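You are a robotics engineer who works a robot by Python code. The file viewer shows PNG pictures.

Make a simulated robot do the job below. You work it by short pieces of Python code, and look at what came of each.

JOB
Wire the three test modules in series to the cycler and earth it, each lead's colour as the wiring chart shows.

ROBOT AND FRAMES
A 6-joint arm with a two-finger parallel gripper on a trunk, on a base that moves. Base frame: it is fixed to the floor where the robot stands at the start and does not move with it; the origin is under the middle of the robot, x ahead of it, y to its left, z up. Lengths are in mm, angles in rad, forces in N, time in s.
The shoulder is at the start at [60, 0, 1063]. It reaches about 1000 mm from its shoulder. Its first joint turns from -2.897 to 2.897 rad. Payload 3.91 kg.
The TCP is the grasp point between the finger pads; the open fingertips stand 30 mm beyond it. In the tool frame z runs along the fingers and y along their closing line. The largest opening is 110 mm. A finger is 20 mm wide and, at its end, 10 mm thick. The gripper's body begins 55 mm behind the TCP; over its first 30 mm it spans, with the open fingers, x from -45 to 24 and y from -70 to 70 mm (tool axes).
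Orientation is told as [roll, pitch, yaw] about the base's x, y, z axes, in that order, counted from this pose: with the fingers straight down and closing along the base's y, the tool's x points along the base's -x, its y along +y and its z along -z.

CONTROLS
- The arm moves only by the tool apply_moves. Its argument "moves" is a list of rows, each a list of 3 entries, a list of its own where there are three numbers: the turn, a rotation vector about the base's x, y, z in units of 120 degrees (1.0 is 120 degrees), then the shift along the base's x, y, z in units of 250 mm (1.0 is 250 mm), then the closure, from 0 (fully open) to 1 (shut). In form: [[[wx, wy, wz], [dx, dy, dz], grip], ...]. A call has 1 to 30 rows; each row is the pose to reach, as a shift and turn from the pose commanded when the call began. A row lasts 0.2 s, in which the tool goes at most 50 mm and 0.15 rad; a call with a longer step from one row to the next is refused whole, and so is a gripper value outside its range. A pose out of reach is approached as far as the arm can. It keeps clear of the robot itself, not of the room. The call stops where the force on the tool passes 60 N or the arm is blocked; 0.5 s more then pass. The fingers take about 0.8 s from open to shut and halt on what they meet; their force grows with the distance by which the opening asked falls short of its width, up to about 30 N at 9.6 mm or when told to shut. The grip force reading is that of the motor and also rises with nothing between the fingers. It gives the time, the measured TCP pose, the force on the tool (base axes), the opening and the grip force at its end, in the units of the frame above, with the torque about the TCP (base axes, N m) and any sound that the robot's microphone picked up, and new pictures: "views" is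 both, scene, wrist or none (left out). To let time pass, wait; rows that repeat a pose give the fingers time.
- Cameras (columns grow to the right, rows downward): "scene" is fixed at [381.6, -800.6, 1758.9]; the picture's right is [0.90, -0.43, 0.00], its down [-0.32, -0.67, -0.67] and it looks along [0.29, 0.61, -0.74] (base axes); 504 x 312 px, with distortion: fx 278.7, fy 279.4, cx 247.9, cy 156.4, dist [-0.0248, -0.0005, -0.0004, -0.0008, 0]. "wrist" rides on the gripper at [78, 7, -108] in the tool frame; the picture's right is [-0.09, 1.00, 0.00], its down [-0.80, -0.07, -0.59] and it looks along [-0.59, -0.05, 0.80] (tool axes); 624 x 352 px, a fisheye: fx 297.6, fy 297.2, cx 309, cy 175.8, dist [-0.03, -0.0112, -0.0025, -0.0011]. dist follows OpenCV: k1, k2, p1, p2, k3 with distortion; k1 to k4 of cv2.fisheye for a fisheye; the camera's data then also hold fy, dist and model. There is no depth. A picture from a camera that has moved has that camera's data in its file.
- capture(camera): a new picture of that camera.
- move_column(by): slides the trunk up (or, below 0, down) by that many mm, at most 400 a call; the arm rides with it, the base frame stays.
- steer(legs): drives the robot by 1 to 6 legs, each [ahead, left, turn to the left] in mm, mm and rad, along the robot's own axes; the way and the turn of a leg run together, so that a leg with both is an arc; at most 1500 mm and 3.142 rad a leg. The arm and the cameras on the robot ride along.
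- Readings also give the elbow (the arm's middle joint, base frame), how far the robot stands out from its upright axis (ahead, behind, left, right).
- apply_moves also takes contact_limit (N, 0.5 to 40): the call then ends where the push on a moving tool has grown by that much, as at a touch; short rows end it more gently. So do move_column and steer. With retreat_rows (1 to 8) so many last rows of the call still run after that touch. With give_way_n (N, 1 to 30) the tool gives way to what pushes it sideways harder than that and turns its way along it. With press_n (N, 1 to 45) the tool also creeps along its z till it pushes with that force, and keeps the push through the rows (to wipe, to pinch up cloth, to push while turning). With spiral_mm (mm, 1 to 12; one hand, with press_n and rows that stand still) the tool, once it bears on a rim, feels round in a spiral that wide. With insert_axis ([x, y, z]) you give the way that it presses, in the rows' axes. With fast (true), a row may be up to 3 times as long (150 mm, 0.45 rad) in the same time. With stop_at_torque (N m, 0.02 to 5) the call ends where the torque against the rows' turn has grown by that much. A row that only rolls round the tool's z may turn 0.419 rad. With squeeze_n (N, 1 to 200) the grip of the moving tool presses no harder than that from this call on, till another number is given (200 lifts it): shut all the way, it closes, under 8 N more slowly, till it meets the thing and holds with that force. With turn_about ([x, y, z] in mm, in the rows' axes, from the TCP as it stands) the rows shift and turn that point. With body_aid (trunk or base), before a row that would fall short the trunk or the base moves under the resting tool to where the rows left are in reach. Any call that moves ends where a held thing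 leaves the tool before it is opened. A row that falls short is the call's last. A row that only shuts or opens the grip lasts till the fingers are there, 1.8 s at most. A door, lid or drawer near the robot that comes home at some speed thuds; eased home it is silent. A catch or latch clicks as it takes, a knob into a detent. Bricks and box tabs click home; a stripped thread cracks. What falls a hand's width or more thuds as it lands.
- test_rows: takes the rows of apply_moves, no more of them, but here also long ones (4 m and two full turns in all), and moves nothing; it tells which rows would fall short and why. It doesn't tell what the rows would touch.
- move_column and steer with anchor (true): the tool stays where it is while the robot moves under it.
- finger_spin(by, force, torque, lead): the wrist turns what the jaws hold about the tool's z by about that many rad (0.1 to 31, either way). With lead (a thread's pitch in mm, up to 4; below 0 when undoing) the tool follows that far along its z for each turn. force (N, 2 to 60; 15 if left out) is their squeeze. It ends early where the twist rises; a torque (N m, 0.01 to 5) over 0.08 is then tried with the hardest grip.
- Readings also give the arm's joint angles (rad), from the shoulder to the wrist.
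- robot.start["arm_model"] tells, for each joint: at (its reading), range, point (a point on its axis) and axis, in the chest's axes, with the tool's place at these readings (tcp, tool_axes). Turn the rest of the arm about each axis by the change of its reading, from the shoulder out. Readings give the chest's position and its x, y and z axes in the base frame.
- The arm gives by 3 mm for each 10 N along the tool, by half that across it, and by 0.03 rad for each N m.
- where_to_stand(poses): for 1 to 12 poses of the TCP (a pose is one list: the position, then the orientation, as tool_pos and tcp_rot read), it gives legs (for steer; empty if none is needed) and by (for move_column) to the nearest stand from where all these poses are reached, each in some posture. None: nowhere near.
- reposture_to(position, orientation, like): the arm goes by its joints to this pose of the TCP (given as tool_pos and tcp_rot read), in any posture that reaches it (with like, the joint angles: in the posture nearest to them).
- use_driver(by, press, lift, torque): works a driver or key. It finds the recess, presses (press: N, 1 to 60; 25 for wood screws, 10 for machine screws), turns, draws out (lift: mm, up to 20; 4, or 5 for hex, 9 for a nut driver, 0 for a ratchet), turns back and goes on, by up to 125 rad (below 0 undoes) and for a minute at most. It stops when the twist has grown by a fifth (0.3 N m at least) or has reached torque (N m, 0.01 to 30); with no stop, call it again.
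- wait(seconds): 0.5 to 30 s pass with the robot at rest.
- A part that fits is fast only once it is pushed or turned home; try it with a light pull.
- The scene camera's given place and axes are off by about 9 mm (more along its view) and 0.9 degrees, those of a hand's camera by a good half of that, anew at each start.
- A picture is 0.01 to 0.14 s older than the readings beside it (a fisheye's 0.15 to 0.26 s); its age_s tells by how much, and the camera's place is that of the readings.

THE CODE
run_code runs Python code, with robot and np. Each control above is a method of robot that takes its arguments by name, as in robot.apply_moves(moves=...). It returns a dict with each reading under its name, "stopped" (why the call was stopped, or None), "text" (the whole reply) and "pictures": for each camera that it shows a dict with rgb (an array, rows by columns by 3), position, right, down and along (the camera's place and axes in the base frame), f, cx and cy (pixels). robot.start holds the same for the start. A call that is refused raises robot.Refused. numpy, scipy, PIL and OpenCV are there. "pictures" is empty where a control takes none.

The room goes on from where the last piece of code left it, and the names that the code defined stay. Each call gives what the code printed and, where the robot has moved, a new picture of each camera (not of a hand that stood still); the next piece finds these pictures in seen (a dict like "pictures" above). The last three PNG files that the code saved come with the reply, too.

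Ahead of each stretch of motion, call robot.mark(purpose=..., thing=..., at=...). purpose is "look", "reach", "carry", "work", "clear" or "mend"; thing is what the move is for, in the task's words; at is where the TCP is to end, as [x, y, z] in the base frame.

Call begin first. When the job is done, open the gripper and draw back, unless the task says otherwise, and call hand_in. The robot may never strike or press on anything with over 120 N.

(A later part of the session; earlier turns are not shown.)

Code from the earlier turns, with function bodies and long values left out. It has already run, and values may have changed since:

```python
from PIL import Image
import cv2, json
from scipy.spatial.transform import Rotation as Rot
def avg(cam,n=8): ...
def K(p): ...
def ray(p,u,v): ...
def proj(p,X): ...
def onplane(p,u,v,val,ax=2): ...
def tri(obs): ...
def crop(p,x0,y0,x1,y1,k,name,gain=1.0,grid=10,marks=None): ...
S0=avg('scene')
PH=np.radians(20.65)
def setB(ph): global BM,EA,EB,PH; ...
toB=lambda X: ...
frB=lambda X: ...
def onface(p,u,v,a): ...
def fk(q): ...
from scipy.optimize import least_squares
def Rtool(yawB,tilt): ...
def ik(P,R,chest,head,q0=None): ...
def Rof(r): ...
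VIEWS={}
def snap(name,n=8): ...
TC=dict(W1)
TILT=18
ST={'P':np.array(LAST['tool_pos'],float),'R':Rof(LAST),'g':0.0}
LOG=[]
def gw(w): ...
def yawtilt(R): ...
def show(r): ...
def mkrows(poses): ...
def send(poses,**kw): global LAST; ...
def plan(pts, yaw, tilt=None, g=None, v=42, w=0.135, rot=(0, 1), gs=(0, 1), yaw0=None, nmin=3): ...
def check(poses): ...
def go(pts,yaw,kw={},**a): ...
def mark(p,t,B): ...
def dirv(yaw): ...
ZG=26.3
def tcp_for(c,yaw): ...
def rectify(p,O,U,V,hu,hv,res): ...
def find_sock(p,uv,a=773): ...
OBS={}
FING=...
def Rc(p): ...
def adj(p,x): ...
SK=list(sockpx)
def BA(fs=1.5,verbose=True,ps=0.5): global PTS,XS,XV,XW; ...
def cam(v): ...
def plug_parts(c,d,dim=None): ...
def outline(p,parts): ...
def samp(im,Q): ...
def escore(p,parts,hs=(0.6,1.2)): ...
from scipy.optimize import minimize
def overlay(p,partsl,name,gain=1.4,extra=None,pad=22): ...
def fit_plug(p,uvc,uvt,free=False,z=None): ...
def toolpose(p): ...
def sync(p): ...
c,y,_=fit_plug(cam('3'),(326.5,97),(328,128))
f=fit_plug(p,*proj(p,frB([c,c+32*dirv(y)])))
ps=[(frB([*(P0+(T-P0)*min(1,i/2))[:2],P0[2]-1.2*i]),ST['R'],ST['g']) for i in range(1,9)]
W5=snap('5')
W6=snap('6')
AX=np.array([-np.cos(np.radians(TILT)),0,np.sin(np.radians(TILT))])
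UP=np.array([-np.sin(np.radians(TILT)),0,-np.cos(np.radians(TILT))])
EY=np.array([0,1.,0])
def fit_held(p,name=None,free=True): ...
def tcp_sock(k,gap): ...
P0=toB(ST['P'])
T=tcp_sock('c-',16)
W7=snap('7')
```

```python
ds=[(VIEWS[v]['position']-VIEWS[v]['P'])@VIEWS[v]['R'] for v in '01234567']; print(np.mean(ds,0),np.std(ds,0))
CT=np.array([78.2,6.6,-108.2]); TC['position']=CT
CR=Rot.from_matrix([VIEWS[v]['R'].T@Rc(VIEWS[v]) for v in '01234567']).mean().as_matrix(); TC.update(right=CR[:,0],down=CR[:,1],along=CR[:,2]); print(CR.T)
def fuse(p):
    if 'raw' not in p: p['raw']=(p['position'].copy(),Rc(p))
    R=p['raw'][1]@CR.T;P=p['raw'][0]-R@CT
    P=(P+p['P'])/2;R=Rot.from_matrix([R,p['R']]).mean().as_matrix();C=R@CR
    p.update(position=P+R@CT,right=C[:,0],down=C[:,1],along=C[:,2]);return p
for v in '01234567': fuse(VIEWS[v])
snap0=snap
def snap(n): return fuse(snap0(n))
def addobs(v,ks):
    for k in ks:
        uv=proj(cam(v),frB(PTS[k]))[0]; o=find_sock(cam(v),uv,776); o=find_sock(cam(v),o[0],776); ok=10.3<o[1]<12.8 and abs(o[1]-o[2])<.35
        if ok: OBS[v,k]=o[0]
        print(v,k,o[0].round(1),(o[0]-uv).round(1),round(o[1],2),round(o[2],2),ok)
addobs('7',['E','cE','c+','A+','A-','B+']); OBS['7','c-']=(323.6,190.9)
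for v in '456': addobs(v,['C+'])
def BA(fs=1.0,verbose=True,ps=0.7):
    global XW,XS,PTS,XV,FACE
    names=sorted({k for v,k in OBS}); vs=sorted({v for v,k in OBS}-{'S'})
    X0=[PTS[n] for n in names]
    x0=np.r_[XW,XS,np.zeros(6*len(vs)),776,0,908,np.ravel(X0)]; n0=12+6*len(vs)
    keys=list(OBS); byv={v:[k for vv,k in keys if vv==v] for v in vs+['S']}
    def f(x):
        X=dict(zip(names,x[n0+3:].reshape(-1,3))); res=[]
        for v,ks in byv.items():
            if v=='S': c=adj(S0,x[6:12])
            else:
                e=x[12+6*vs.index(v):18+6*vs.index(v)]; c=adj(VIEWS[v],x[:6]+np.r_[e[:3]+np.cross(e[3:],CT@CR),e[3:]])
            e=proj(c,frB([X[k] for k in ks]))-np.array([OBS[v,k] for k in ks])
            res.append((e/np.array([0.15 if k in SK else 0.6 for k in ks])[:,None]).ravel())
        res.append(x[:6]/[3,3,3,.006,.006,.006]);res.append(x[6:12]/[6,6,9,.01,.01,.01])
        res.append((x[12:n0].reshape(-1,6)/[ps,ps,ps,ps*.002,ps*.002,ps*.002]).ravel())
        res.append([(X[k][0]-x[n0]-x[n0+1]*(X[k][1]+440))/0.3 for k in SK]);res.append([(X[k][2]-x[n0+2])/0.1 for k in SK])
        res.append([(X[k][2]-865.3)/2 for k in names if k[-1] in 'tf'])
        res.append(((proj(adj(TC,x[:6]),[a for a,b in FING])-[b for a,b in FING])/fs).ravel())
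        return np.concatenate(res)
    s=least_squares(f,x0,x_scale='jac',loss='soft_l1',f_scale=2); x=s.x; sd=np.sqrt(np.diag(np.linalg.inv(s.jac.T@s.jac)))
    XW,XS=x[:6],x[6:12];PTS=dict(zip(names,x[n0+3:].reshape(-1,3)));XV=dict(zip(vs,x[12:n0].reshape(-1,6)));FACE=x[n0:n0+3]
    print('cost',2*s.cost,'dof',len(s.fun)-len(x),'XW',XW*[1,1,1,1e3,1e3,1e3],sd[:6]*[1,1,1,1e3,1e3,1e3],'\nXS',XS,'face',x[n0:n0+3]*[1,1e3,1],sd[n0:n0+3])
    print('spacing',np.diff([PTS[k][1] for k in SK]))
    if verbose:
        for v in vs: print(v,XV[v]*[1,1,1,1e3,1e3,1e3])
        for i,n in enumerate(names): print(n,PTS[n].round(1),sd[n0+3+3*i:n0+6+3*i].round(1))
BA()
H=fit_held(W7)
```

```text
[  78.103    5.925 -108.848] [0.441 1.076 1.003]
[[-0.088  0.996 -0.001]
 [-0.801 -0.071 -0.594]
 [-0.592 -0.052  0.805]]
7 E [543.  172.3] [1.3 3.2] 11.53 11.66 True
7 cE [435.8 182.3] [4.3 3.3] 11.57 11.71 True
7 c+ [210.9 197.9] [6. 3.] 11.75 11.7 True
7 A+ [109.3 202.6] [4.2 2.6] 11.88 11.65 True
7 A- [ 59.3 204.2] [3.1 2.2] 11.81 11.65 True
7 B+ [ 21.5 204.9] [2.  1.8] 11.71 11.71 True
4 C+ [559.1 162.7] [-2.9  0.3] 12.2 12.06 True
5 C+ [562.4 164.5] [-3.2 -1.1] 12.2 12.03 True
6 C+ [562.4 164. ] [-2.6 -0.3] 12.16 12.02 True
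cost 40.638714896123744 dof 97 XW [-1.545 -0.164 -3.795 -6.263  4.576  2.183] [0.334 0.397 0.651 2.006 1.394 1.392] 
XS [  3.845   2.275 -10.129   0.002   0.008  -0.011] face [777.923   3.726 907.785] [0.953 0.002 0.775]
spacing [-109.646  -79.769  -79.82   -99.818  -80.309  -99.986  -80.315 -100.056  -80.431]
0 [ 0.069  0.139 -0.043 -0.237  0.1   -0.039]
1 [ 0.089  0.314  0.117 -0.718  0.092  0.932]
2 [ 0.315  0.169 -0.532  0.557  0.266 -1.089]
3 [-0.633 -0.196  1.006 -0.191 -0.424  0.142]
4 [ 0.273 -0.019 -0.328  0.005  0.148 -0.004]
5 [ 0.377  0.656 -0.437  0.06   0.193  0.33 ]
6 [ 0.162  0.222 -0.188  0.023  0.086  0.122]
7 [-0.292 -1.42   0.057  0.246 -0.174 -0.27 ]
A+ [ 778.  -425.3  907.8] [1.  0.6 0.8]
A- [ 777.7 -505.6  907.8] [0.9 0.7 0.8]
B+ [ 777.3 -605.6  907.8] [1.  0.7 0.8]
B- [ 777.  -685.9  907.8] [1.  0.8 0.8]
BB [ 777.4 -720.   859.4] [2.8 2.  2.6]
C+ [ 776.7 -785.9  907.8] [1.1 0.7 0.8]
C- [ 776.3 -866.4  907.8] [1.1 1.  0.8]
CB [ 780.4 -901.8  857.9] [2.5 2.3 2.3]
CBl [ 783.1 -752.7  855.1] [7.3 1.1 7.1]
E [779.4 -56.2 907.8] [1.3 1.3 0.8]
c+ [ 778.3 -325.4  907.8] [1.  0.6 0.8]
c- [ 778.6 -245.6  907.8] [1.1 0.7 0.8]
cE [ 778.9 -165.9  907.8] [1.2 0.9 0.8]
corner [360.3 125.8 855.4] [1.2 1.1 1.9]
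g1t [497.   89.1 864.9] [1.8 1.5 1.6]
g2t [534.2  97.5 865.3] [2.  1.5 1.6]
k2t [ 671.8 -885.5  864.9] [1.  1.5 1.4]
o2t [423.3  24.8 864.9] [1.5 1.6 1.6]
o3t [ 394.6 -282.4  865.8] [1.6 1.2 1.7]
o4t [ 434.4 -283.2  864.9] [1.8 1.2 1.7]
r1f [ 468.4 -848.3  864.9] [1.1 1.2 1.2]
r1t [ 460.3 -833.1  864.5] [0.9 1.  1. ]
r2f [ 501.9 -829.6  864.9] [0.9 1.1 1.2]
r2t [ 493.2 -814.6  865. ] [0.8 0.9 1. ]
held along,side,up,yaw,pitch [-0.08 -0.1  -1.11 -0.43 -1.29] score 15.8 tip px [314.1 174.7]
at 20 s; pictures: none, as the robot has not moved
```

```python
old={k:frB(v) for k,v in PTS.items()}; setB(PH-FACE[1]); PTS={k:toB(v) for k,v in old.items()}
off=-np.r_[0,np.cumsum([110,80,80,100,80,100,80,100,80])]
A0=np.mean([PTS[k][0] for k in SK]);B0=np.mean([PTS[k][1] for k in SK]-off)
SOCK={k:np.array([A0,B0+o,907.8]) for k,o in zip(SK,off)}; print(SOCK)
def locate(v,skip=()):
    c=cam(v);ob={}
    for k in SK:
        uv=proj(c,frB(SOCK[k]))[0]
        if k in skip or not(15<uv[0]<609 and 15<uv[1]<215): continue
        try:
            o=find_sock(c,uv,A0);o=find_sock(c,o[0],A0)
        except Exception: continue
        if 11<o[1]<12.4 and abs(o[1]-o[2])<.3: ob[k]=o[0]
    R=Rc(VIEWS[v])@CR.T;P=VIEWS[v]['position']-R@CT;q=adj(TC,XW);X=frB([SOCK[k] for k in ob]);U=np.array(list(ob.values()))
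    pose=lambda x:(P+frB(x[:3]),Rot.from_rotvec(frB(x[3:])).as_matrix()@R)
    def f(x):
        p,r=pose(x);return np.r_[((proj(q,(X-p)@r)-U)/0.2).ravel(),x[:3]/1.0,x[3:]/0.002]
    s=least_squares(f,np.zeros(6),x_scale='jac',loss='soft_l1',f_scale=2)
    print('locate',list(ob),(s.x*[1,1,1,1e3,1e3,1e3]).round(1),'res',(s.fun[:-6]*.2).round(1));return pose(s.x)
def aim(v,k,H):
    P,R=locate(v,[k]);tip=toB(P+R@H[2]);d=SOCK[k]-tip;ax=toB(R@H[1]);print('tip to hole',d.round(2),'axis deg',np.degrees(ax[1:]).round(1),'tool',np.round(yawtilt(R),2))
    ST['P']=P;return d
d=aim('7','c-',H)
mark('work','black lead',tcp_sock('c-',-18))
P0=toB(ST['P']); lat=np.array([0,d[1],d[2]-0.3]); ATOUCH=P0[0]+d[0]; print('touch at',ATOUCH)
ps=[(frB(P0+lat*fl+[(d[0]-4)*fa,0,0]),ST['R'],1.0) for fl,fa in [(.4,.2),(.85,.55),(1,.85),(1,1)]]
ps+=[(frB(P0+lat+[d[0]+s,0,0]),ST['R'],1.0) for s in np.arange(-2.5,8,1.5)]
r=send(ps,contact_limit=4)
W8=snap('8');H=fit_held(W8);d=aim('8','c-',H)
crop(W8,275,130,355,215,11,'c.png',1.8)
```

```text
{'E': array([779.557, -52.864, 907.8  ]), 'cE': array([ 779.557, -162.864,  907.8  ]), 'c-': array([ 779.557, -242.864,  907.8  ]), 'c+': array([ 779.557, -322.864,  907.8  ]), 'A+': array([ 779.557, -422.864,  907.8  ]), 'A-': array([ 779.557, -502.864,  907.8  ]), 'B+': array([ 779.557, -602.864,  907.8  ]), 'B-': array([ 779.557, -682.864,  907.8  ]), 'C+': array([ 779.557, -782.864,  907.8  ]), 'C-': array([ 779.557, -862.864,  907.8  ])}
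locate ['E', 'cE', 'c+', 'A+', 'A-', 'B+'] [-1.2 -0.4 -0.9  0.2  0.3  0.8] res [ 0.  -0.1  0.   0.  -0.   0.1 -0.1 -0.   0.1 -0.1  0.   0. ]
tip to hole [18.08  5.18  1.1 ] axis deg [-0.2 -1.3] tool [ 0.21 18.  ]
touch at 739.5213281102317
t 22.4 B [ 743.4 -241.3  935.1] yaw/tilt [ 0.2 17.7] F(B) [-1.9  0.6 -1.4] M [0.01 0.14 0.06] w 12.5 30.2 stop None err [-2.7  1.3  0.8]
    joint angles: [-0.447, 0.991, 0.0, 1.089, -0.183, 0.785, 0.546]
    joints allow a turn about the tool's z of: [2.443, -3.491]
held along,side,up,yaw,pitch [-0.26 -0.24 -1.02 -0.83 -1.12] score 11.5 tip px [313.6 174.8]
locate ['E', 'cE', 'c+', 'A+', 'A-'] [-0.8 -1.9 -0.5  0.5  0.2  1.3] res [ 0.  -0.1 -0.   0.1 -0.1  0.1 -0.  -0.1  0.1 -0. ]
tip to hole [-3.54  0.31 -0.11] axis deg [-0.6 -1.4] tool [ 0.23 17.72]
at 22 s; pictures: scene, wrist, c.png
```

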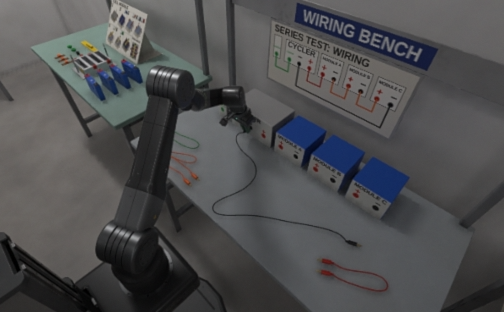

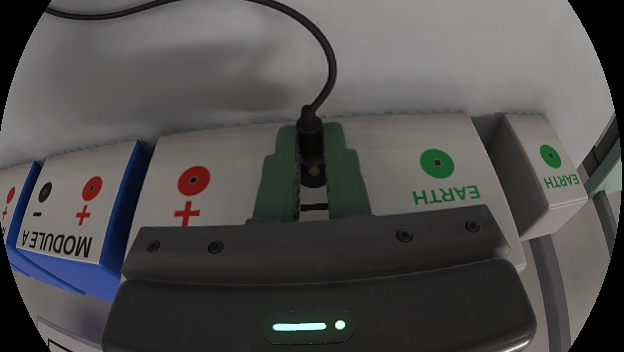

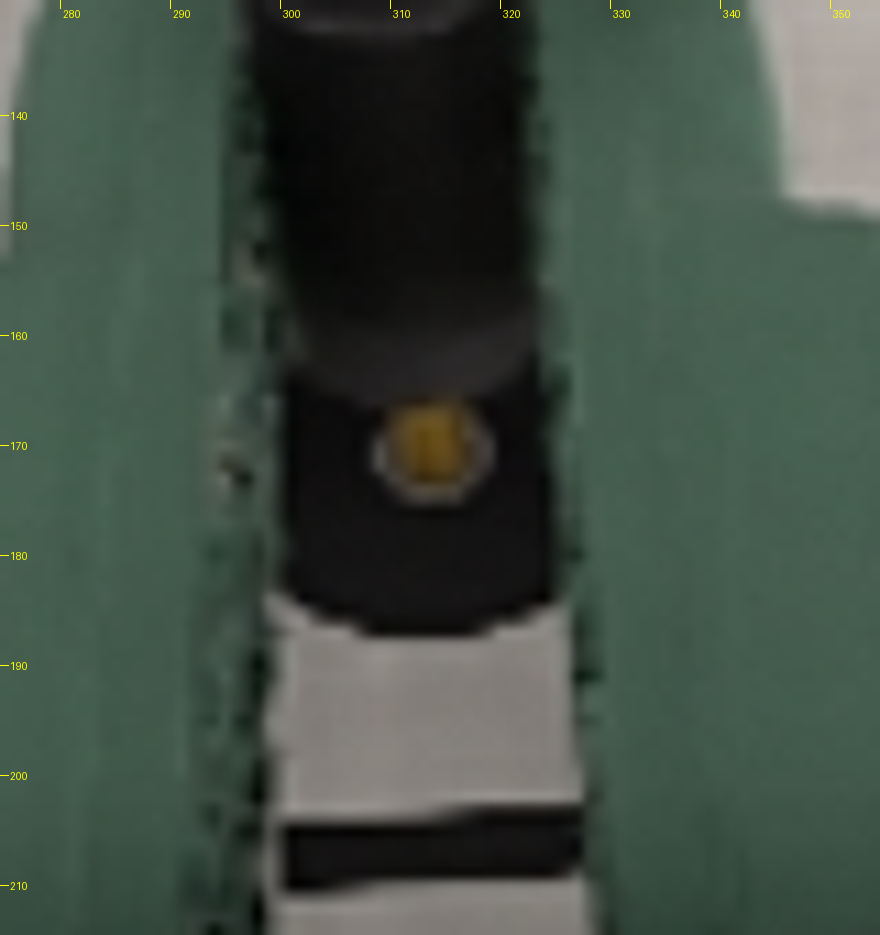

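```python
P0=toB(ST['P'])
ps=[(frB(P0+[s,0,0]),ST['R'],1.0) for s in [2,4,6,8,10,11.5,13,14,15,16]]
r=send(ps,contact_limit=18)
W9=snap('9');H2=fit_held(W9,'a.png');d=aim('9','c-',H);d=aim('9','c-',H2)
crop(W9,270,95,355,200,9,'c.png',2.2)
```

```text
t 24.9 B [ 757.8 -241.4  934.6] yaw/tilt [ 0.1 17.4] F(B) [-11.1   2.3  -0.3] M [-0.01  0.29  0.03] w 12.5 30.1 stop None err [-1.5  1.3 -0.2]
    joint angles: [-0.436, 1.021, 0.0, 1.025, -0.168, 0.824, 0.52]
    joints allow a turn about the tool's z of: [2.443, -3.491]
    heard: snap
held along,side,up,yaw,pitch [-0.34 -0.16 -0.78 -0.45 -1.73] score 10.9 tip px [314.  174.5]
locate ['E', 'cE', 'c+', 'A+', 'A-'] [-0.2 -1.2  0.1  0.3  0.   1.5] res [ 0.  -0.1 -0.   0.1 -0.   0.1 -0.  -0.   0.1 -0. ]
tip to hole [-17.39   0.38  -0.03] axis deg [-0.6 -1.7] tool [ 0.22 17.44]
locate ['E', 'cE', 'c+', 'A+', 'A-'] [-0.2 -1.2  0.1  0.3  0.   1.5] res [ 0.  -0.1 -0.   0.1 -0.   0.1 -0.  -0.   0.1 -0. ]
tip to hole [-17.29   0.09   0.07] axis deg [-0.2 -2.3] tool [ 0.22 17.44]
at 25 s; pictures: scene, wrist, a.png, c.png
```

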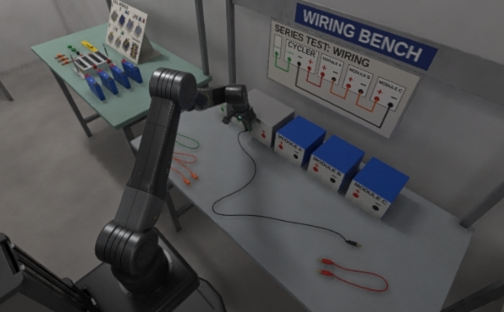

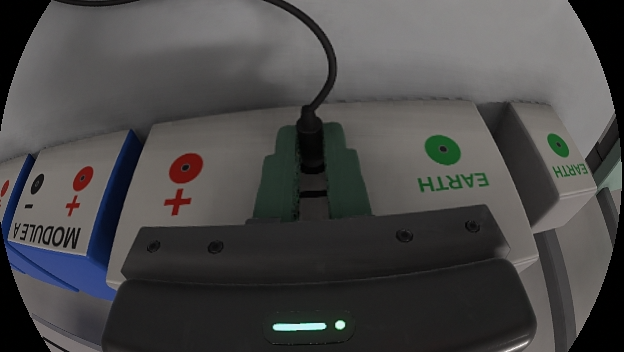

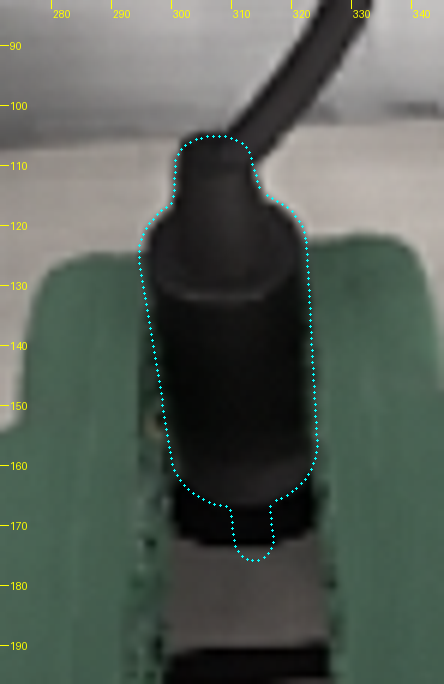

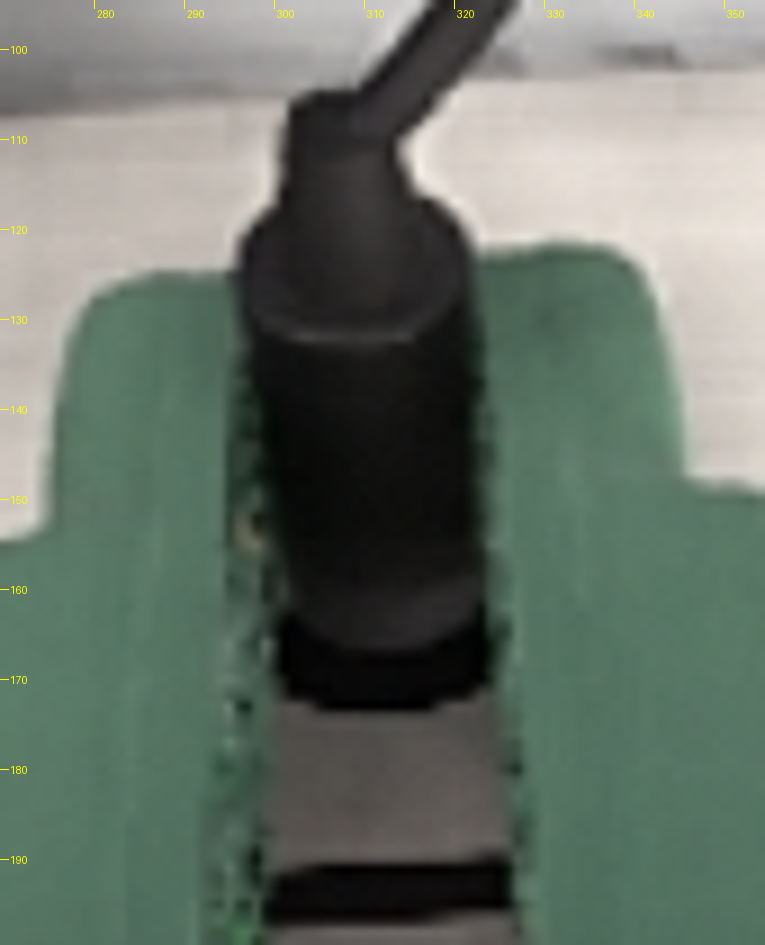

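```python
P0=toB(ST['P'])
ps=[(frB(P0+[s,0,0]),ST['R'],1.0) for s in [-2,-4,-5,-5.7]]
r=send(ps)
W10=snap('10');d=aim('10','c-',H)
```

```text
t 25.8 B [ 757.6 -241.5  934.2] yaw/tilt [ 0.3 18. ] F(B) [ 5.8  3.7 -3.7] M [ 0.1  -0.06  0.09] w 12.5 29.7 stop None err [ 5.9  1.2 -0.7]
    joint angles: [-0.438, 1.011, 0.0, 1.047, -0.176, 0.799, 0.527]
    joints allow a turn about the tool's z of: [2.443, -3.491]
locate ['E', 'cE', 'c+', 'A+', 'A-'] [-0.8 -1.1  0.   0.4  0.1  0.3] res [ 0.  -0.1  0.   0.1 -0.   0.1 -0.1 -0.   0.1 -0.1]
tip to hole [-17.39   0.42  -0.12] axis deg [-0.5 -1.1] tool [ 0.36 18.04]
at 26 s; pictures: scene, wrist
```

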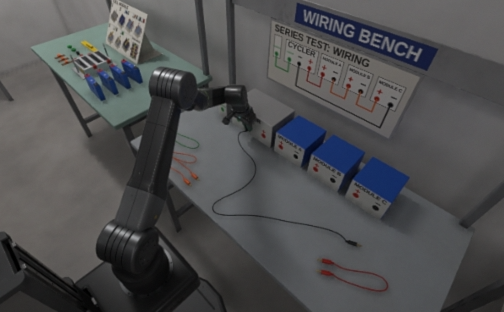

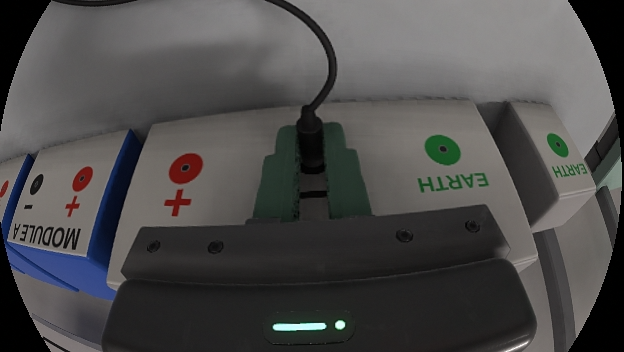

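```python
ZP=865.0; ZGR=891.0
def release(thing):
    P0=toB(ST['P']); mark('clear',thing,P0+[-14,0,32])
    return send([(frB(P0+[1.5,0,0]),ST['R'],gw(29)),(frB(P0+[1.5,0,0]),ST['R'],gw(29)),(frB(P0+[1.5,0,0]),ST['R'],gw(29))])
c,y,_=fit_plug(cam('6'),(241,146),(254,180)); T=tcp_for(c-1.0*dirv(y),y)
P0=toB(ST['P']); mark('clear','black lead',P0+[-14,0,32])
r=send([(ST['P'],ST['R'],gw(29))]+[(frB(P0+np.array([-14,0,32])*s),ST['R'],gw(29)) for s in (.15,.5,1)])
W11=snap('11'); crop(W11,240,60,380,200,6,'b.png',1.8)
mark('reach','black lead',T)
r=go([[690,-260,985],[640,-600,985],T+[-5,15,80],T+[0,0,42]],y,rot=(0.1,0.9))
W12=snap('12'); sync(W12); p=cam('12'); f=fit_plug(p,*proj(p,frB([c,c+32*dirv(y)]))); overlay(p,[f[2]],'a.png',pad=40)
```

```text
plug [ 627.4  -869.02  -67.78] score 13.9
t 28.4 B [ 741.3 -242.2  967. ] yaw/tilt [ 0.3 17.9] F(B) [-0.6  0.2  1.4] M [0.   0.   0.02] w 29.3 0.0 stop None err [-1.7  0.7  0.5]
    joint angles: [-0.447, 0.939, 0.0, 1.089, -0.173, 0.833, 0.529]
    joints allow a turn about the tool's z of: [2.443, -3.491]
t 33.2 B [ 622.3 -858.9  932.5] yaw/tilt [-67.8  18. ] F(B) [-0.1  0.  -0.3] M [0.01 0.02 0.02] w 29.3 0.0 stop None err [-1.7  1.7  0.5]
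    joint angles: [0.489, 0.976, 0.0, 1.15, -0.278, 0.787, 0.857]
    joints allow a turn about the tool's z of: [2.094, -3.84]
sync [ 621.9 -860.   932.8] [-67.81  17.97] d [-2.   0.5  0.8] read [ 0.4  1.1 -0.3]
plug [ 627.58 -867.65  -66.39] score 18.6
at 33 s; pictures: scene, wrist, b.png, a.png
```

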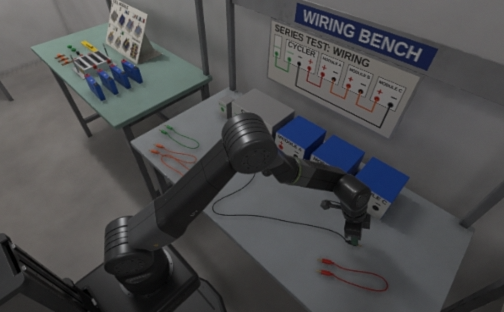

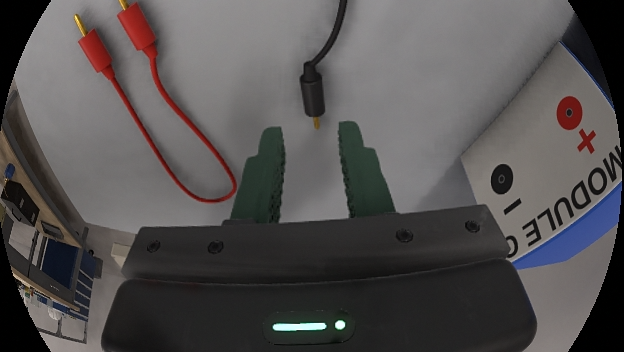

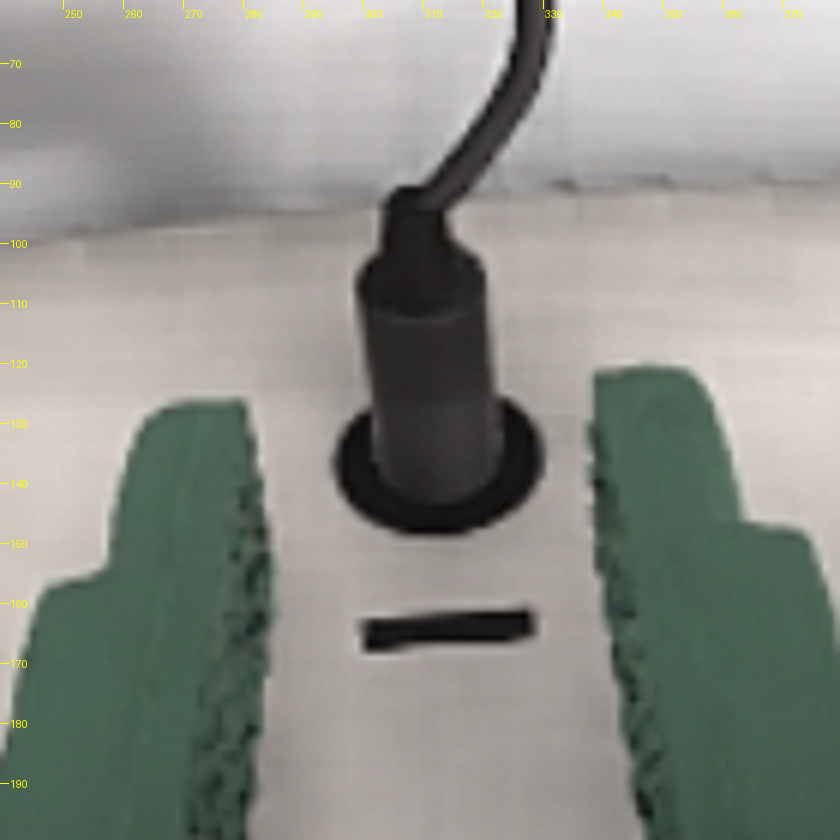

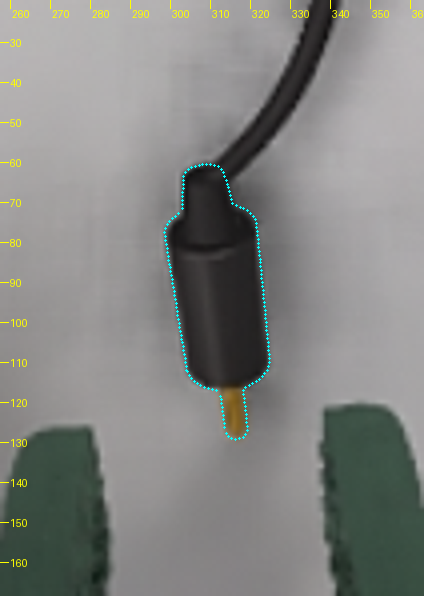

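```python
def grasp(f,thing,dz=0,yaw0=None):
    c,y=f[0],f[1]
    if yaw0 is not None: y=y+360*round((yaw0-y)/360)
    T=tcp_for(c-0.8*dirv(y),y); T[2]=890.6+dz; mark('reach',thing,T)
    ps=plan([T+[0,0,22],T],y,v=16,yaw0=yaw0,rot=(0,.6)); assert check(ps)[0]
    ps.append((ps[-1][0],ps[-1][1],1.0)); r=send(ps)
    return r
def nsnap():
    n=str(len(VIEWS)+10); snap(n); return n
r=grasp(f,'black lead'); v=nsnap(); H=fit_held(VIEWS[v],'b.png')
assert 11.5<r['width']<13.5
mark('carry','black lead',tcp_sock('C-',-18))
def tcp_sock(k,gap): return tcp_for(SOCK[k]-[32.5+gap,0,0],0)+[0,0,1.6]
P0=toB(ST['P']); T=tcp_sock('C-',14)
r=go([P0+[0,0,45],T+[-45,0,3],T],0,rot=(0.15,0.9))
v=nsnap(); H=fit_held(VIEWS[v],'a.png'); d=aim(v,'C-',H)
crop(VIEWS[v],275,150,355,225,9,'c.png',1.8)
```

```text
t 35.2 B [ 624.9 -859.1  890.9] yaw/tilt [-66.2  17.8] F(B) [-2.  -0.7  4.3] M [0.01 0.01 0.  ] w 12.4 29.9 stop None err [0.9 0.3 0.3]
    joint angles: [0.489, 1.038, 0.0, 1.157, -0.293, 0.714, 0.857]
    joints allow a turn about the tool's z of: [2.094, -3.84]
held along,side,up,yaw,pitch [ 1.33 -0.05 -1.18 -0.13 -0.91] score 11.2 tip px [314.7 176.1]
t 38.1 B [ 726.7 -861.   935.1] yaw/tilt [ 0.1 18.3] F(B) [ 0.2  0.5 -0.2] M [-0.01 -0.01  0.  ] w 12.5 29.7 stop None err [1.8 1.8 0.7]
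    joint angles: [0.52, 1.15, 0.0, 0.681, 0.188, 1.04, -0.606]
    joints allow a turn about the tool's z of: [3.491, -2.269]
held along,side,up,yaw,pitch [ 1.11 -0.13 -1.03 -0.67 -1.14] score 14.8 tip px [314. 176.]
locate ['B+', 'B-', 'C+'] [-0.9 -2.5 -0.5  4.   0.2 -1. ] res [ 0.1  0.1  0.   0.  -0.1 -0.2]
tip to hole [13.27  1.25 -0.27] axis deg [-0.6 -0.8] tool [ 0.07 18.33]
at 38 s; pictures: scene, wrist, b.png, a.png, c.png
```

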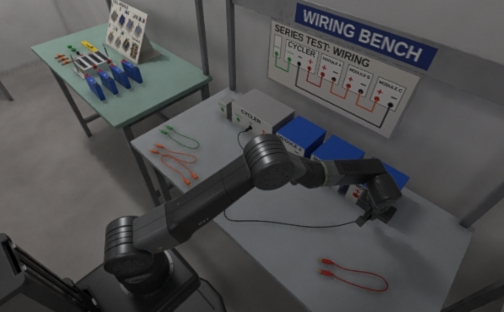

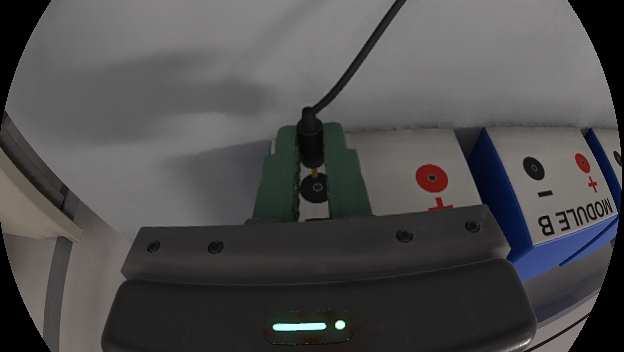

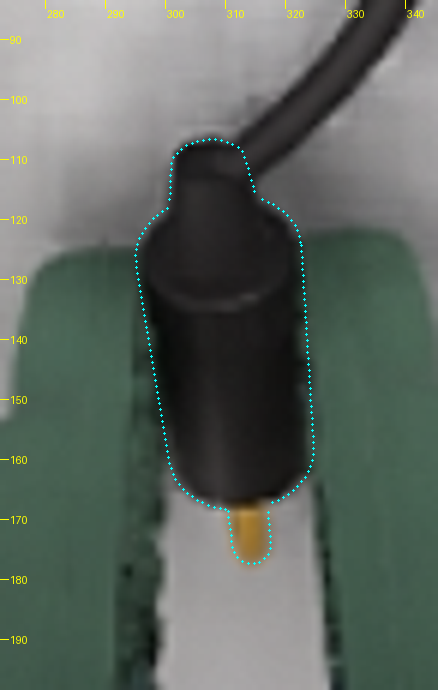

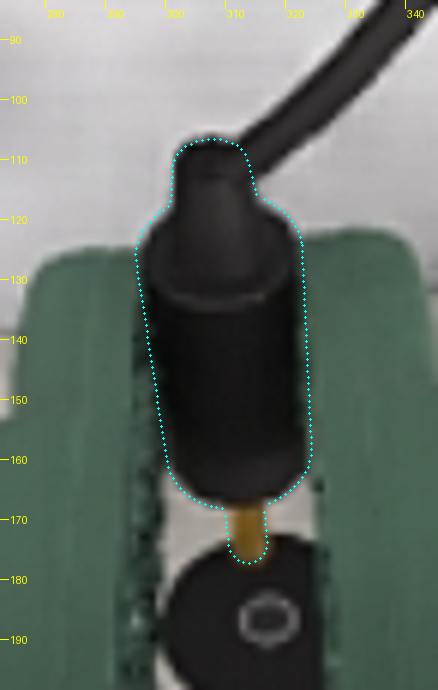

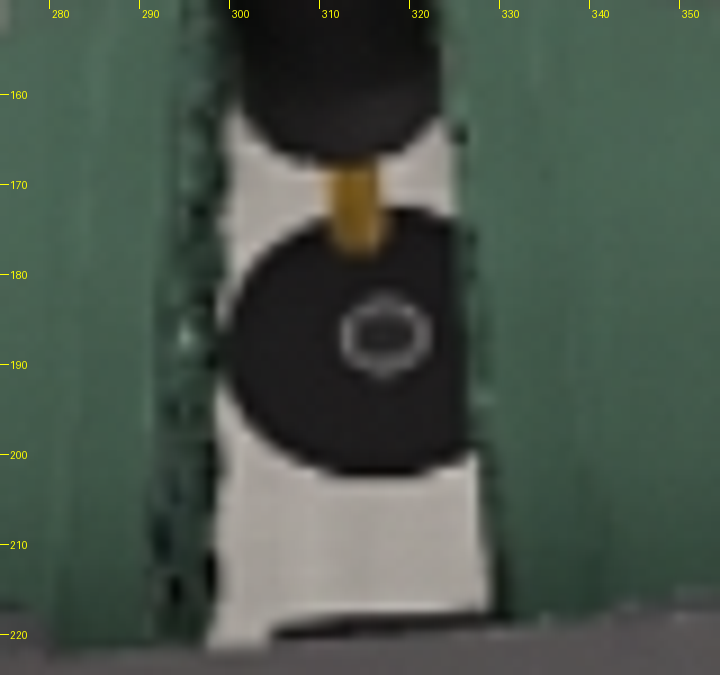

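```python
def find_ring(v,k,P,R,name=None):
    q=adj(TC,XW);q['rgb']=VIEWS[v]['rgb'];t=np.linspace(0,2*np.pi,40,endpoint=False);C=np.stack([0*t,np.cos(t),np.sin(t)],1)
    def sc(x):
        g=lambda r: samp(q['rgb'],proj(q,(frB(SOCK[k]+[-.5,x[0],x[1]]+r*C)-P)@R))[:,2]
        return -np.mean(g(3.05)-np.maximum(g(1.9),g(4.3)))
    x=min([(a,b) for a in np.arange(-3,3.1,.5) for b in np.arange(-3,3.1,.5)],key=sc)
    s=minimize(sc,x,method='Nelder-Mead',options=dict(initial_simplex=np.vstack([x,x+.3*np.eye(2)]),xatol=.02));print('ring off',s.x.round(2),'contrast',round(-s.fun,1),'px',proj(q,(frB(SOCK[k]+[-.5,*s.x])-P)@R)[0].round(1))
    return np.r_[0,s.x] if -s.fun>6 else np.zeros(3)
def aim2(v,k,H):
    P,R=locate(v,[k]);o=find_ring(v,k,P,R);tip=toB(P+R@H[2]);d=SOCK[k]+o-tip;print('tip to hole',d.round(2),'axis',np.degrees(toB(R@H[1])[1:]).round(1));ST['P']=P;return d
def depth(k,H):
    v=nsnap();P,R=locate(v,[k]);d=SOCK[k]-toB(P+R@H[2]);print('  depth',(-d[0]).round(1),'side',d[1:].round(1));return -d[0],v
def insert(k,d,H,thing):
    mark('work',thing,tcp_sock(k,-18))
    P0=toB(ST['P']); lat=np.array([0,d[1],d[2]-0.3]);Q=P0+lat+[d[0],0,0];row=lambda s:(frB(Q+[s,0,0]),ST['R'],1.0)
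    ps=[(frB(P0+lat*fl+[(d[0]-3)*fa,0,0]),ST['R'],1.0) for fl,fa in [(.5,.3),(1,.7),(1,1)]]+[row(s) for s in (-1,1,3,5,7)]
    r=send(ps,contact_limit=6)
    dp,v=depth(k,H)
    if r['stopped'] or dp<2.5: print('NOT IN');return False
    r=send([row(s) for s in (9.5,12,14.5,17,19,20.5,21.7,22.6)],contact_limit=18)
    dp,v=depth(k,H)
    if r['stopped'] or 'snap' not in r['text']: print('NO SNAP');return False
    r=send([row(s) for s in (20.3,18.3,17.2)])
    dp2,v=depth(k,H)
    return dp2>dp-0.6
d=aim2(v,'C-',H)
ok=insert('C-',d,H,'black lead');print(ok)
```

```text
locate ['B+', 'B-', 'C+'] [-0.9 -2.5 -0.5  4.   0.2 -1. ] res [ 0.1  0.1  0.   0.  -0.1 -0.2]
ring off [0.08 0.33] contrast 9.2 px [317.3 186.8]
tip to hole [13.27  1.33  0.06] axis [-0.6 -0.8]
t 40.1 B [ 744.  -860.4  934.3] yaw/tilt [-0.3 17.9] F(B) [-4.2 -2.5  1.1] M [-0.05  0.05 -0.12] w 12.5 30.5 stop None err [-1.2  2.1  0. ]
    joint angles: [0.503, 1.192, 0.0, 0.599, 0.173, 1.08, -0.571]
    joints allow a turn about the tool's z of: [3.491, -2.443]
locate ['B+', 'B-', 'C+'] [-1.5 -1.9 -0.   0.   0.1  2.1] res [ 0.1 -0.1  0.   0.  -0.1  0. ]
  depth 4.4 side [ 0.3 -0.6]
t 41.9 B [ 755.2 -861.3  933.6] yaw/tilt [-0.  17.5] F(B) [-14.3   0.2   1.4] M [0.01 0.18 0.04] w 12.5 30.2 stop None err [-5.5  1.2 -0.7]
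    joint angles: [0.494, 1.23, 0.0, 0.515, 0.162, 1.133, -0.553]
    joints allow a turn about the tool's z of: [3.491, -2.443]
    heard: snap
locate ['B+', 'B-', 'C+'] [ 0.8 -1.5  0.4 -0.7 -0.1  0.3] res [-0.  -0.   0.  -0.  -0.   0.1]
  depth 17.1 side [ 0.3 -0.1]
t 42.7 B [ 755.  -861.2  933.4] yaw/tilt [-0.1 17.8] F(B) [-2.  -1.3  0.5] M [0.02 0.11 0.01] w 12.5 29.8 stop None err [-0.3  1.3 -0.9]
    joint angles: [0.496, 1.222, 0.0, 0.534, 0.166, 1.115, -0.557]
    joints allow a turn about the tool's z of: [3.491, -2.443]
locate ['B+', 'B-', 'C+'] [ 0.  -0.6  1.1  0.1 -0.1  0.8] res [ 0.  -0.   0.1 -0.  -0.1  0.1]
  depth 17.1 side [ 0.2 -0.2]
True
at 43 s; pictures: scene, wrist
```

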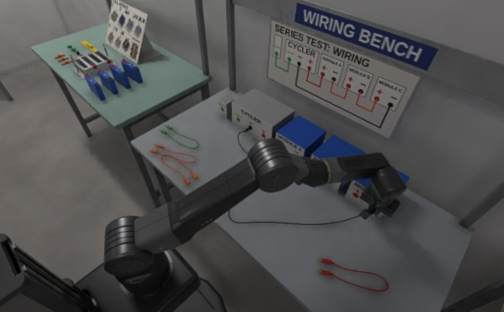

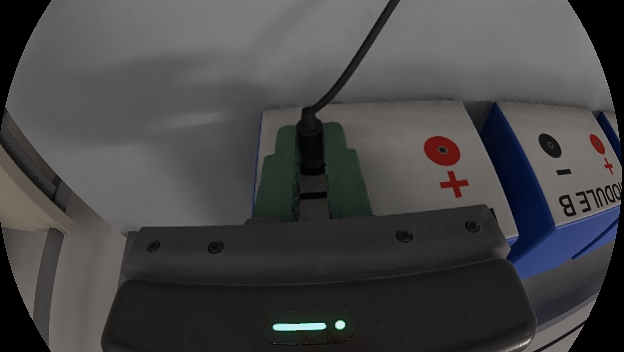

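```python
P0=toB(ST['P']); r=send([(frB(P0+[s,0,0]),ST['R'],1.0) for s in (-1.3,-2.3)]); depth('C-',H)
def topview(p,name,z=861,a=(330,830),b=(160,-1080),res=1.0,gain=1.7):
    AA,BB=np.meshgrid(np.arange(a[1],a[0],-res),np.arange(b[0],b[1],-res),indexing='ij')
    uv=proj(p,frB(np.stack([AA.ravel(),BB.ravel(),np.full(AA.size,float(z))],1))).reshape(AA.shape+(2,)).astype(np.float32)
    im=cv2.remap(np.clip(p['rgb']*gain,0,255).astype(np.uint8),uv[...,0],uv[...,1],cv2.INTER_CUBIC)
    st=100 if res>=.8 else 50
    for x in range(0,1000,st): Y=int((a[1]-x)/res);cv2.line(im,(0,Y),(8,Y),(255,255,0));cv2.putText(im,str(x),(10,Y+4),0,0.4,(255,255,0))
    for y in range(-1200,300,st): X=int((b[0]-y)/res);cv2.line(im,(X,0),(X,8),(255,255,0));cv2.putText(im,str(y),(X-12,20),0,0.4,(255,255,0))
    Image.fromarray(im).save(name)
def scene(): return adj(avg('scene',4),XS)
S=scene(); topview(S,'a.png')
pl=np.array([onplane(cam('3'),*uv,861) for uv in [(100,91),(125,127),(150,163),(170,188),(185,196),(203,198),(214,189),(210,175),(195,156),(165,126),(143,104),(135,88),(133,72)]]);print('red len',np.linalg.norm(np.diff(pl,axis=0),axis=1).sum())
pl=np.array([onplane(cam('1'),*uv,861) for uv in [(268,172),(283,175),(300,172),(325,165),(345,161),(362,160.5),(372,164),(375,171),(371,179),(360,183),(340,186),(300,190),(272,191)]]);print('orange len',np.linalg.norm(np.diff(pl,axis=0),axis=1).sum())
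```

```text
t 43.3 B [ 754.8 -861.1  933.1] yaw/tilt [-0.1 18.3] F(B) [ 3.7 -2.1  0.5] M [-0.08 -0.03 -0.09] w 12.5 29.8 stop None err [ 1.7  1.4 -1.2]
    joint angles: [0.497, 1.213, 0.0, 0.55, 0.169, 1.1, -0.56]
    joints allow a turn about the tool's z of: [3.491, -2.443]
locate ['B+', 'B-', 'C+'] [ 0.3 -1.7  0.7  0.4 -0.1  0.3] res [ 0.  -0.   0.   0.  -0.1  0. ]
  depth 16.8 side [ 0.4 -0.5]
red len 373.9009627401884
orange len 369.56488421673953
at 43 s; pictures: scene, wrist, a.png
```

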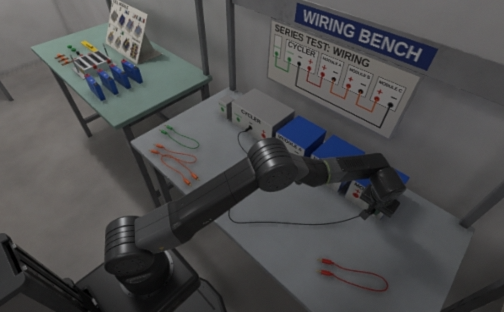

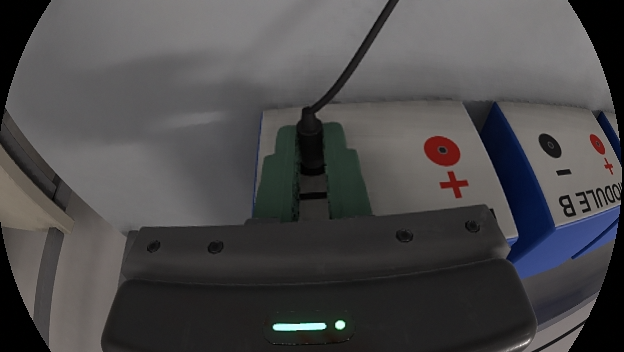

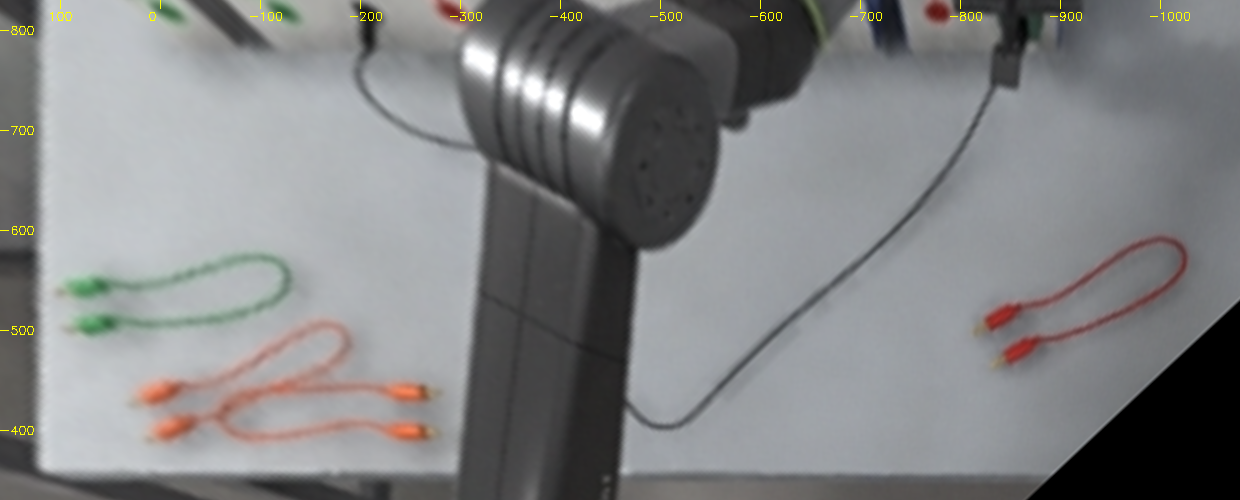

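```python
def letgo(thing,name='b.png'):
    P0=toB(ST['P']); mark('clear',thing,P0+[-14,0,32])
    r=send([(ST['P'],ST['R'],gw(29))]+[(frB(P0+np.array([-14,0,32])*s),ST['R'],gw(29)) for s in (.15,.5,1)])
    v=nsnap(); crop(VIEWS[v],260,70,360,180,5,name,1.8); return v
def hover(c,y,via,thing,h=42,**a):
    T=tcp_for(c-1.0*dirv(y),y); mark('reach',thing,T)
    r=go(via+[T+[0,0,h]],y,**a); v=nsnap(); sync(VIEWS[v]); p=cam(v)
    f=fit_plug(p,*proj(p,frB([c,c+32*dirv(y)]))); overlay(p,[f[2]],'a.png',pad=40); return f,v
c,y,_=fit_plug(cam('3'),(118,47),(98,13))
letgo('black lead')
f,v=hover(c,y,[[680,-860,990],[530,-850,985]],'red lead',rot=(0.05,0.95))
S=scene(); topview(S,'c.png')
```

```text
plug [ 511.59 -839.76  119.68] score 16.2
t 45.6 B [ 738.4 -861.8  966.8] yaw/tilt [-0.  18.2] F(B) [-0.2 -0.7  0.1] M [-0.    0.02  0.01] w 29.0 0.0 stop None err [-0.6  0.7  0.5]
    joint angles: [0.508, 1.143, 0.0, 0.602, 0.173, 1.122, -0.572]
    joints allow a turn about the tool's z of: [3.491, -2.443]
t 49.9 B [ 516.2 -846.1  931.4] yaw/tilt [119.6  18.3] F(B) [-0.3 -0.1  0.6] M [-0.01  0.01  0.  ] w 29.0 0.0 stop None err [ 0.1  1.6 -0.6]
    joint angles: [0.663, 1.019, 0.0, 0.983, 0.117, 1.438, -2.793]
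    joints allow a turn about the tool's z of: [5.76, -0.175]
sync [ 516.  -846.6  932. ] [119.54  18.37] d [-0.2  1.1 -0. ] read [ 0.2  0.5 -0.6]
plug [ 509.94 -836.82  119.53] score 16.4
at 50 s; pictures: scene, wrist, b.png, a.png, c.png
```

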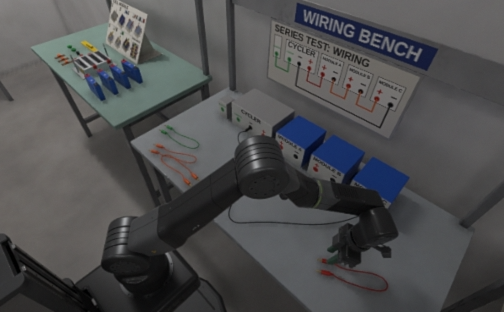

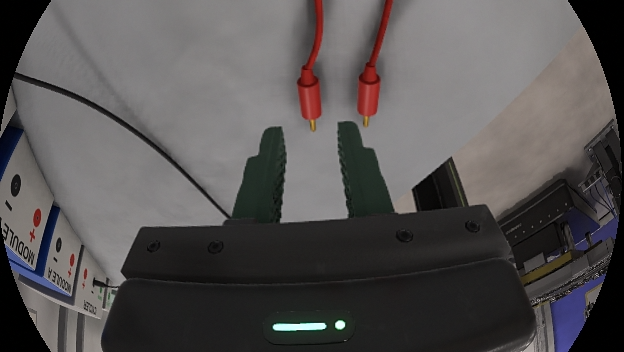

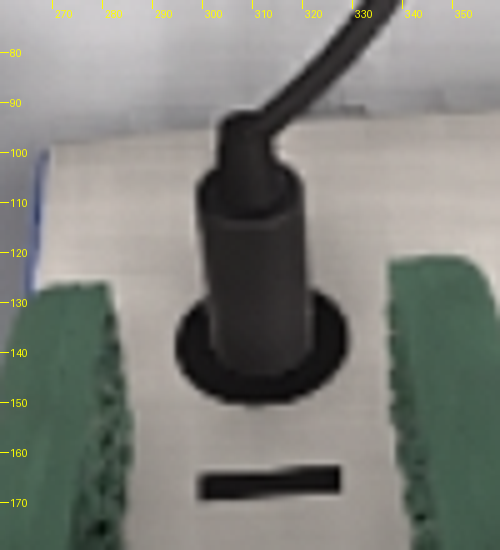

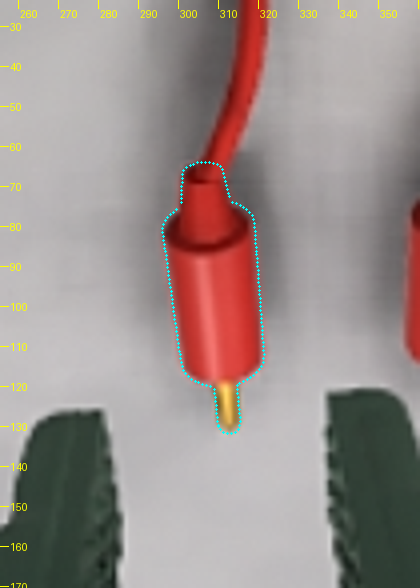

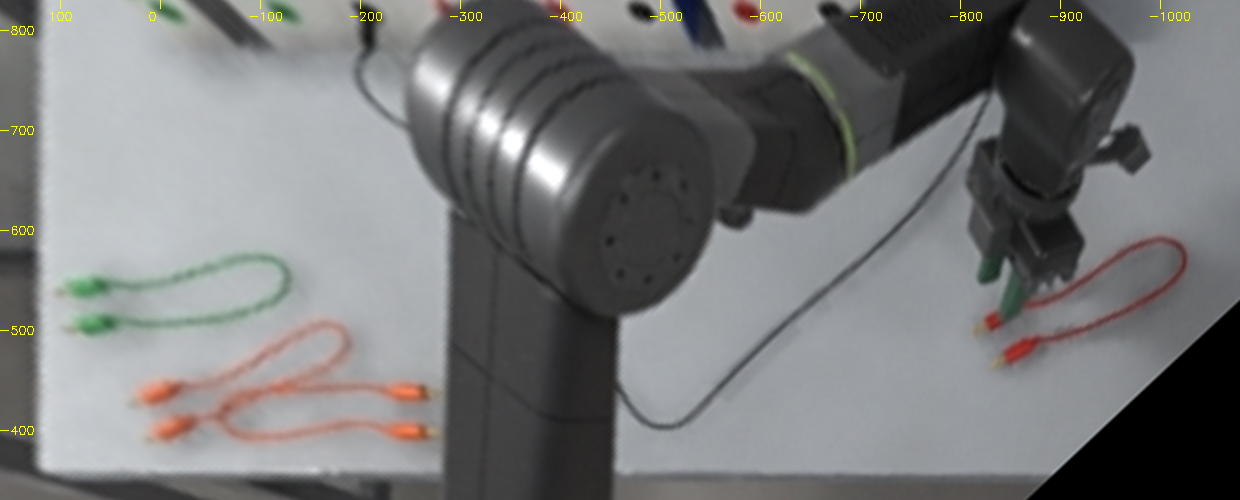

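```python
r=grasp(f,'red lead',dz=0.4); v=nsnap(); H=fit_held(VIEWS[v])
assert 11.5<r['width']<13.5
def carry(k,via,thing,**a):
    mark('carry',thing,tcp_sock(k,-18)); T=tcp_sock(k,14)
    r=go(via+[T],0,**a); v=nsnap(); H=fit_held(VIEWS[v],'a.png'); d=aim2(v,k,H); return H,d,v
P0=toB(ST['P'])
H,d,v=carry('c+',[P0+[0,0,70],[620,-760,1130],[700,-500,1165],[705,-320,1170],[695,-323,1060],[690,-323,945]],'red lead',rot=(0.05,0.6),v=44)
S=scene(); topview(S,'c.png')
```

```text
t 51.8 B [ 515.7 -844.3  891.8] yaw/tilt [119.6  18. ] F(B) [-0.6  1.   3.2] M [ 0.02  0.02 -0.01] w 12.8 29.9 stop None err [1.3 0.3 0.8]
    joint angles: [0.661, 1.07, 0.0, 1.009, 0.119, 1.354, -2.801]
    joints allow a turn about the tool's z of: [5.76, -0.175]
held along,side,up,yaw,pitch [ 0.13 -0.18 -0.72 -0.38 -1.17] score 10.9 tip px [314.1 175.4]
t 59.0 B [ 724.4 -321.   934.7] yaw/tilt [ 0.2 18. ] F(B) [ 1.  -0.4 -0.3] M [ 0.01  0.03 -0.01] w 12.8 29.6 stop None err [-0.5  1.9  0.3]
    joint angles: [-0.337, 0.915, 0.0, 1.251, -0.154, 0.679, 0.428]
    joints allow a turn about the tool's z of: [2.443, -3.316]
held along,side,up,yaw,pitch [ 0.59 -0.14 -1.08  0.09 -1.32] score 13.2 tip px [314.6 175.3]
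locate ['E', 'cE', 'A+', 'A-', 'B+', 'B-'] [-0.3 -1.2 -1.1 -0.7  0.2  1.3] res [-0.  -0.1  0.   0.  -0.1  0.   0.  -0.   0.  -0.   0.   0. ]
ring off [ 0.48 -0.13] contrast 6.0 px [315.3 187.6]
tip to hole [14.47 -0.38  0.19] axis [ 0.4 -1.2]
at 59 s; pictures: scene, wrist, a.png, c.png
```

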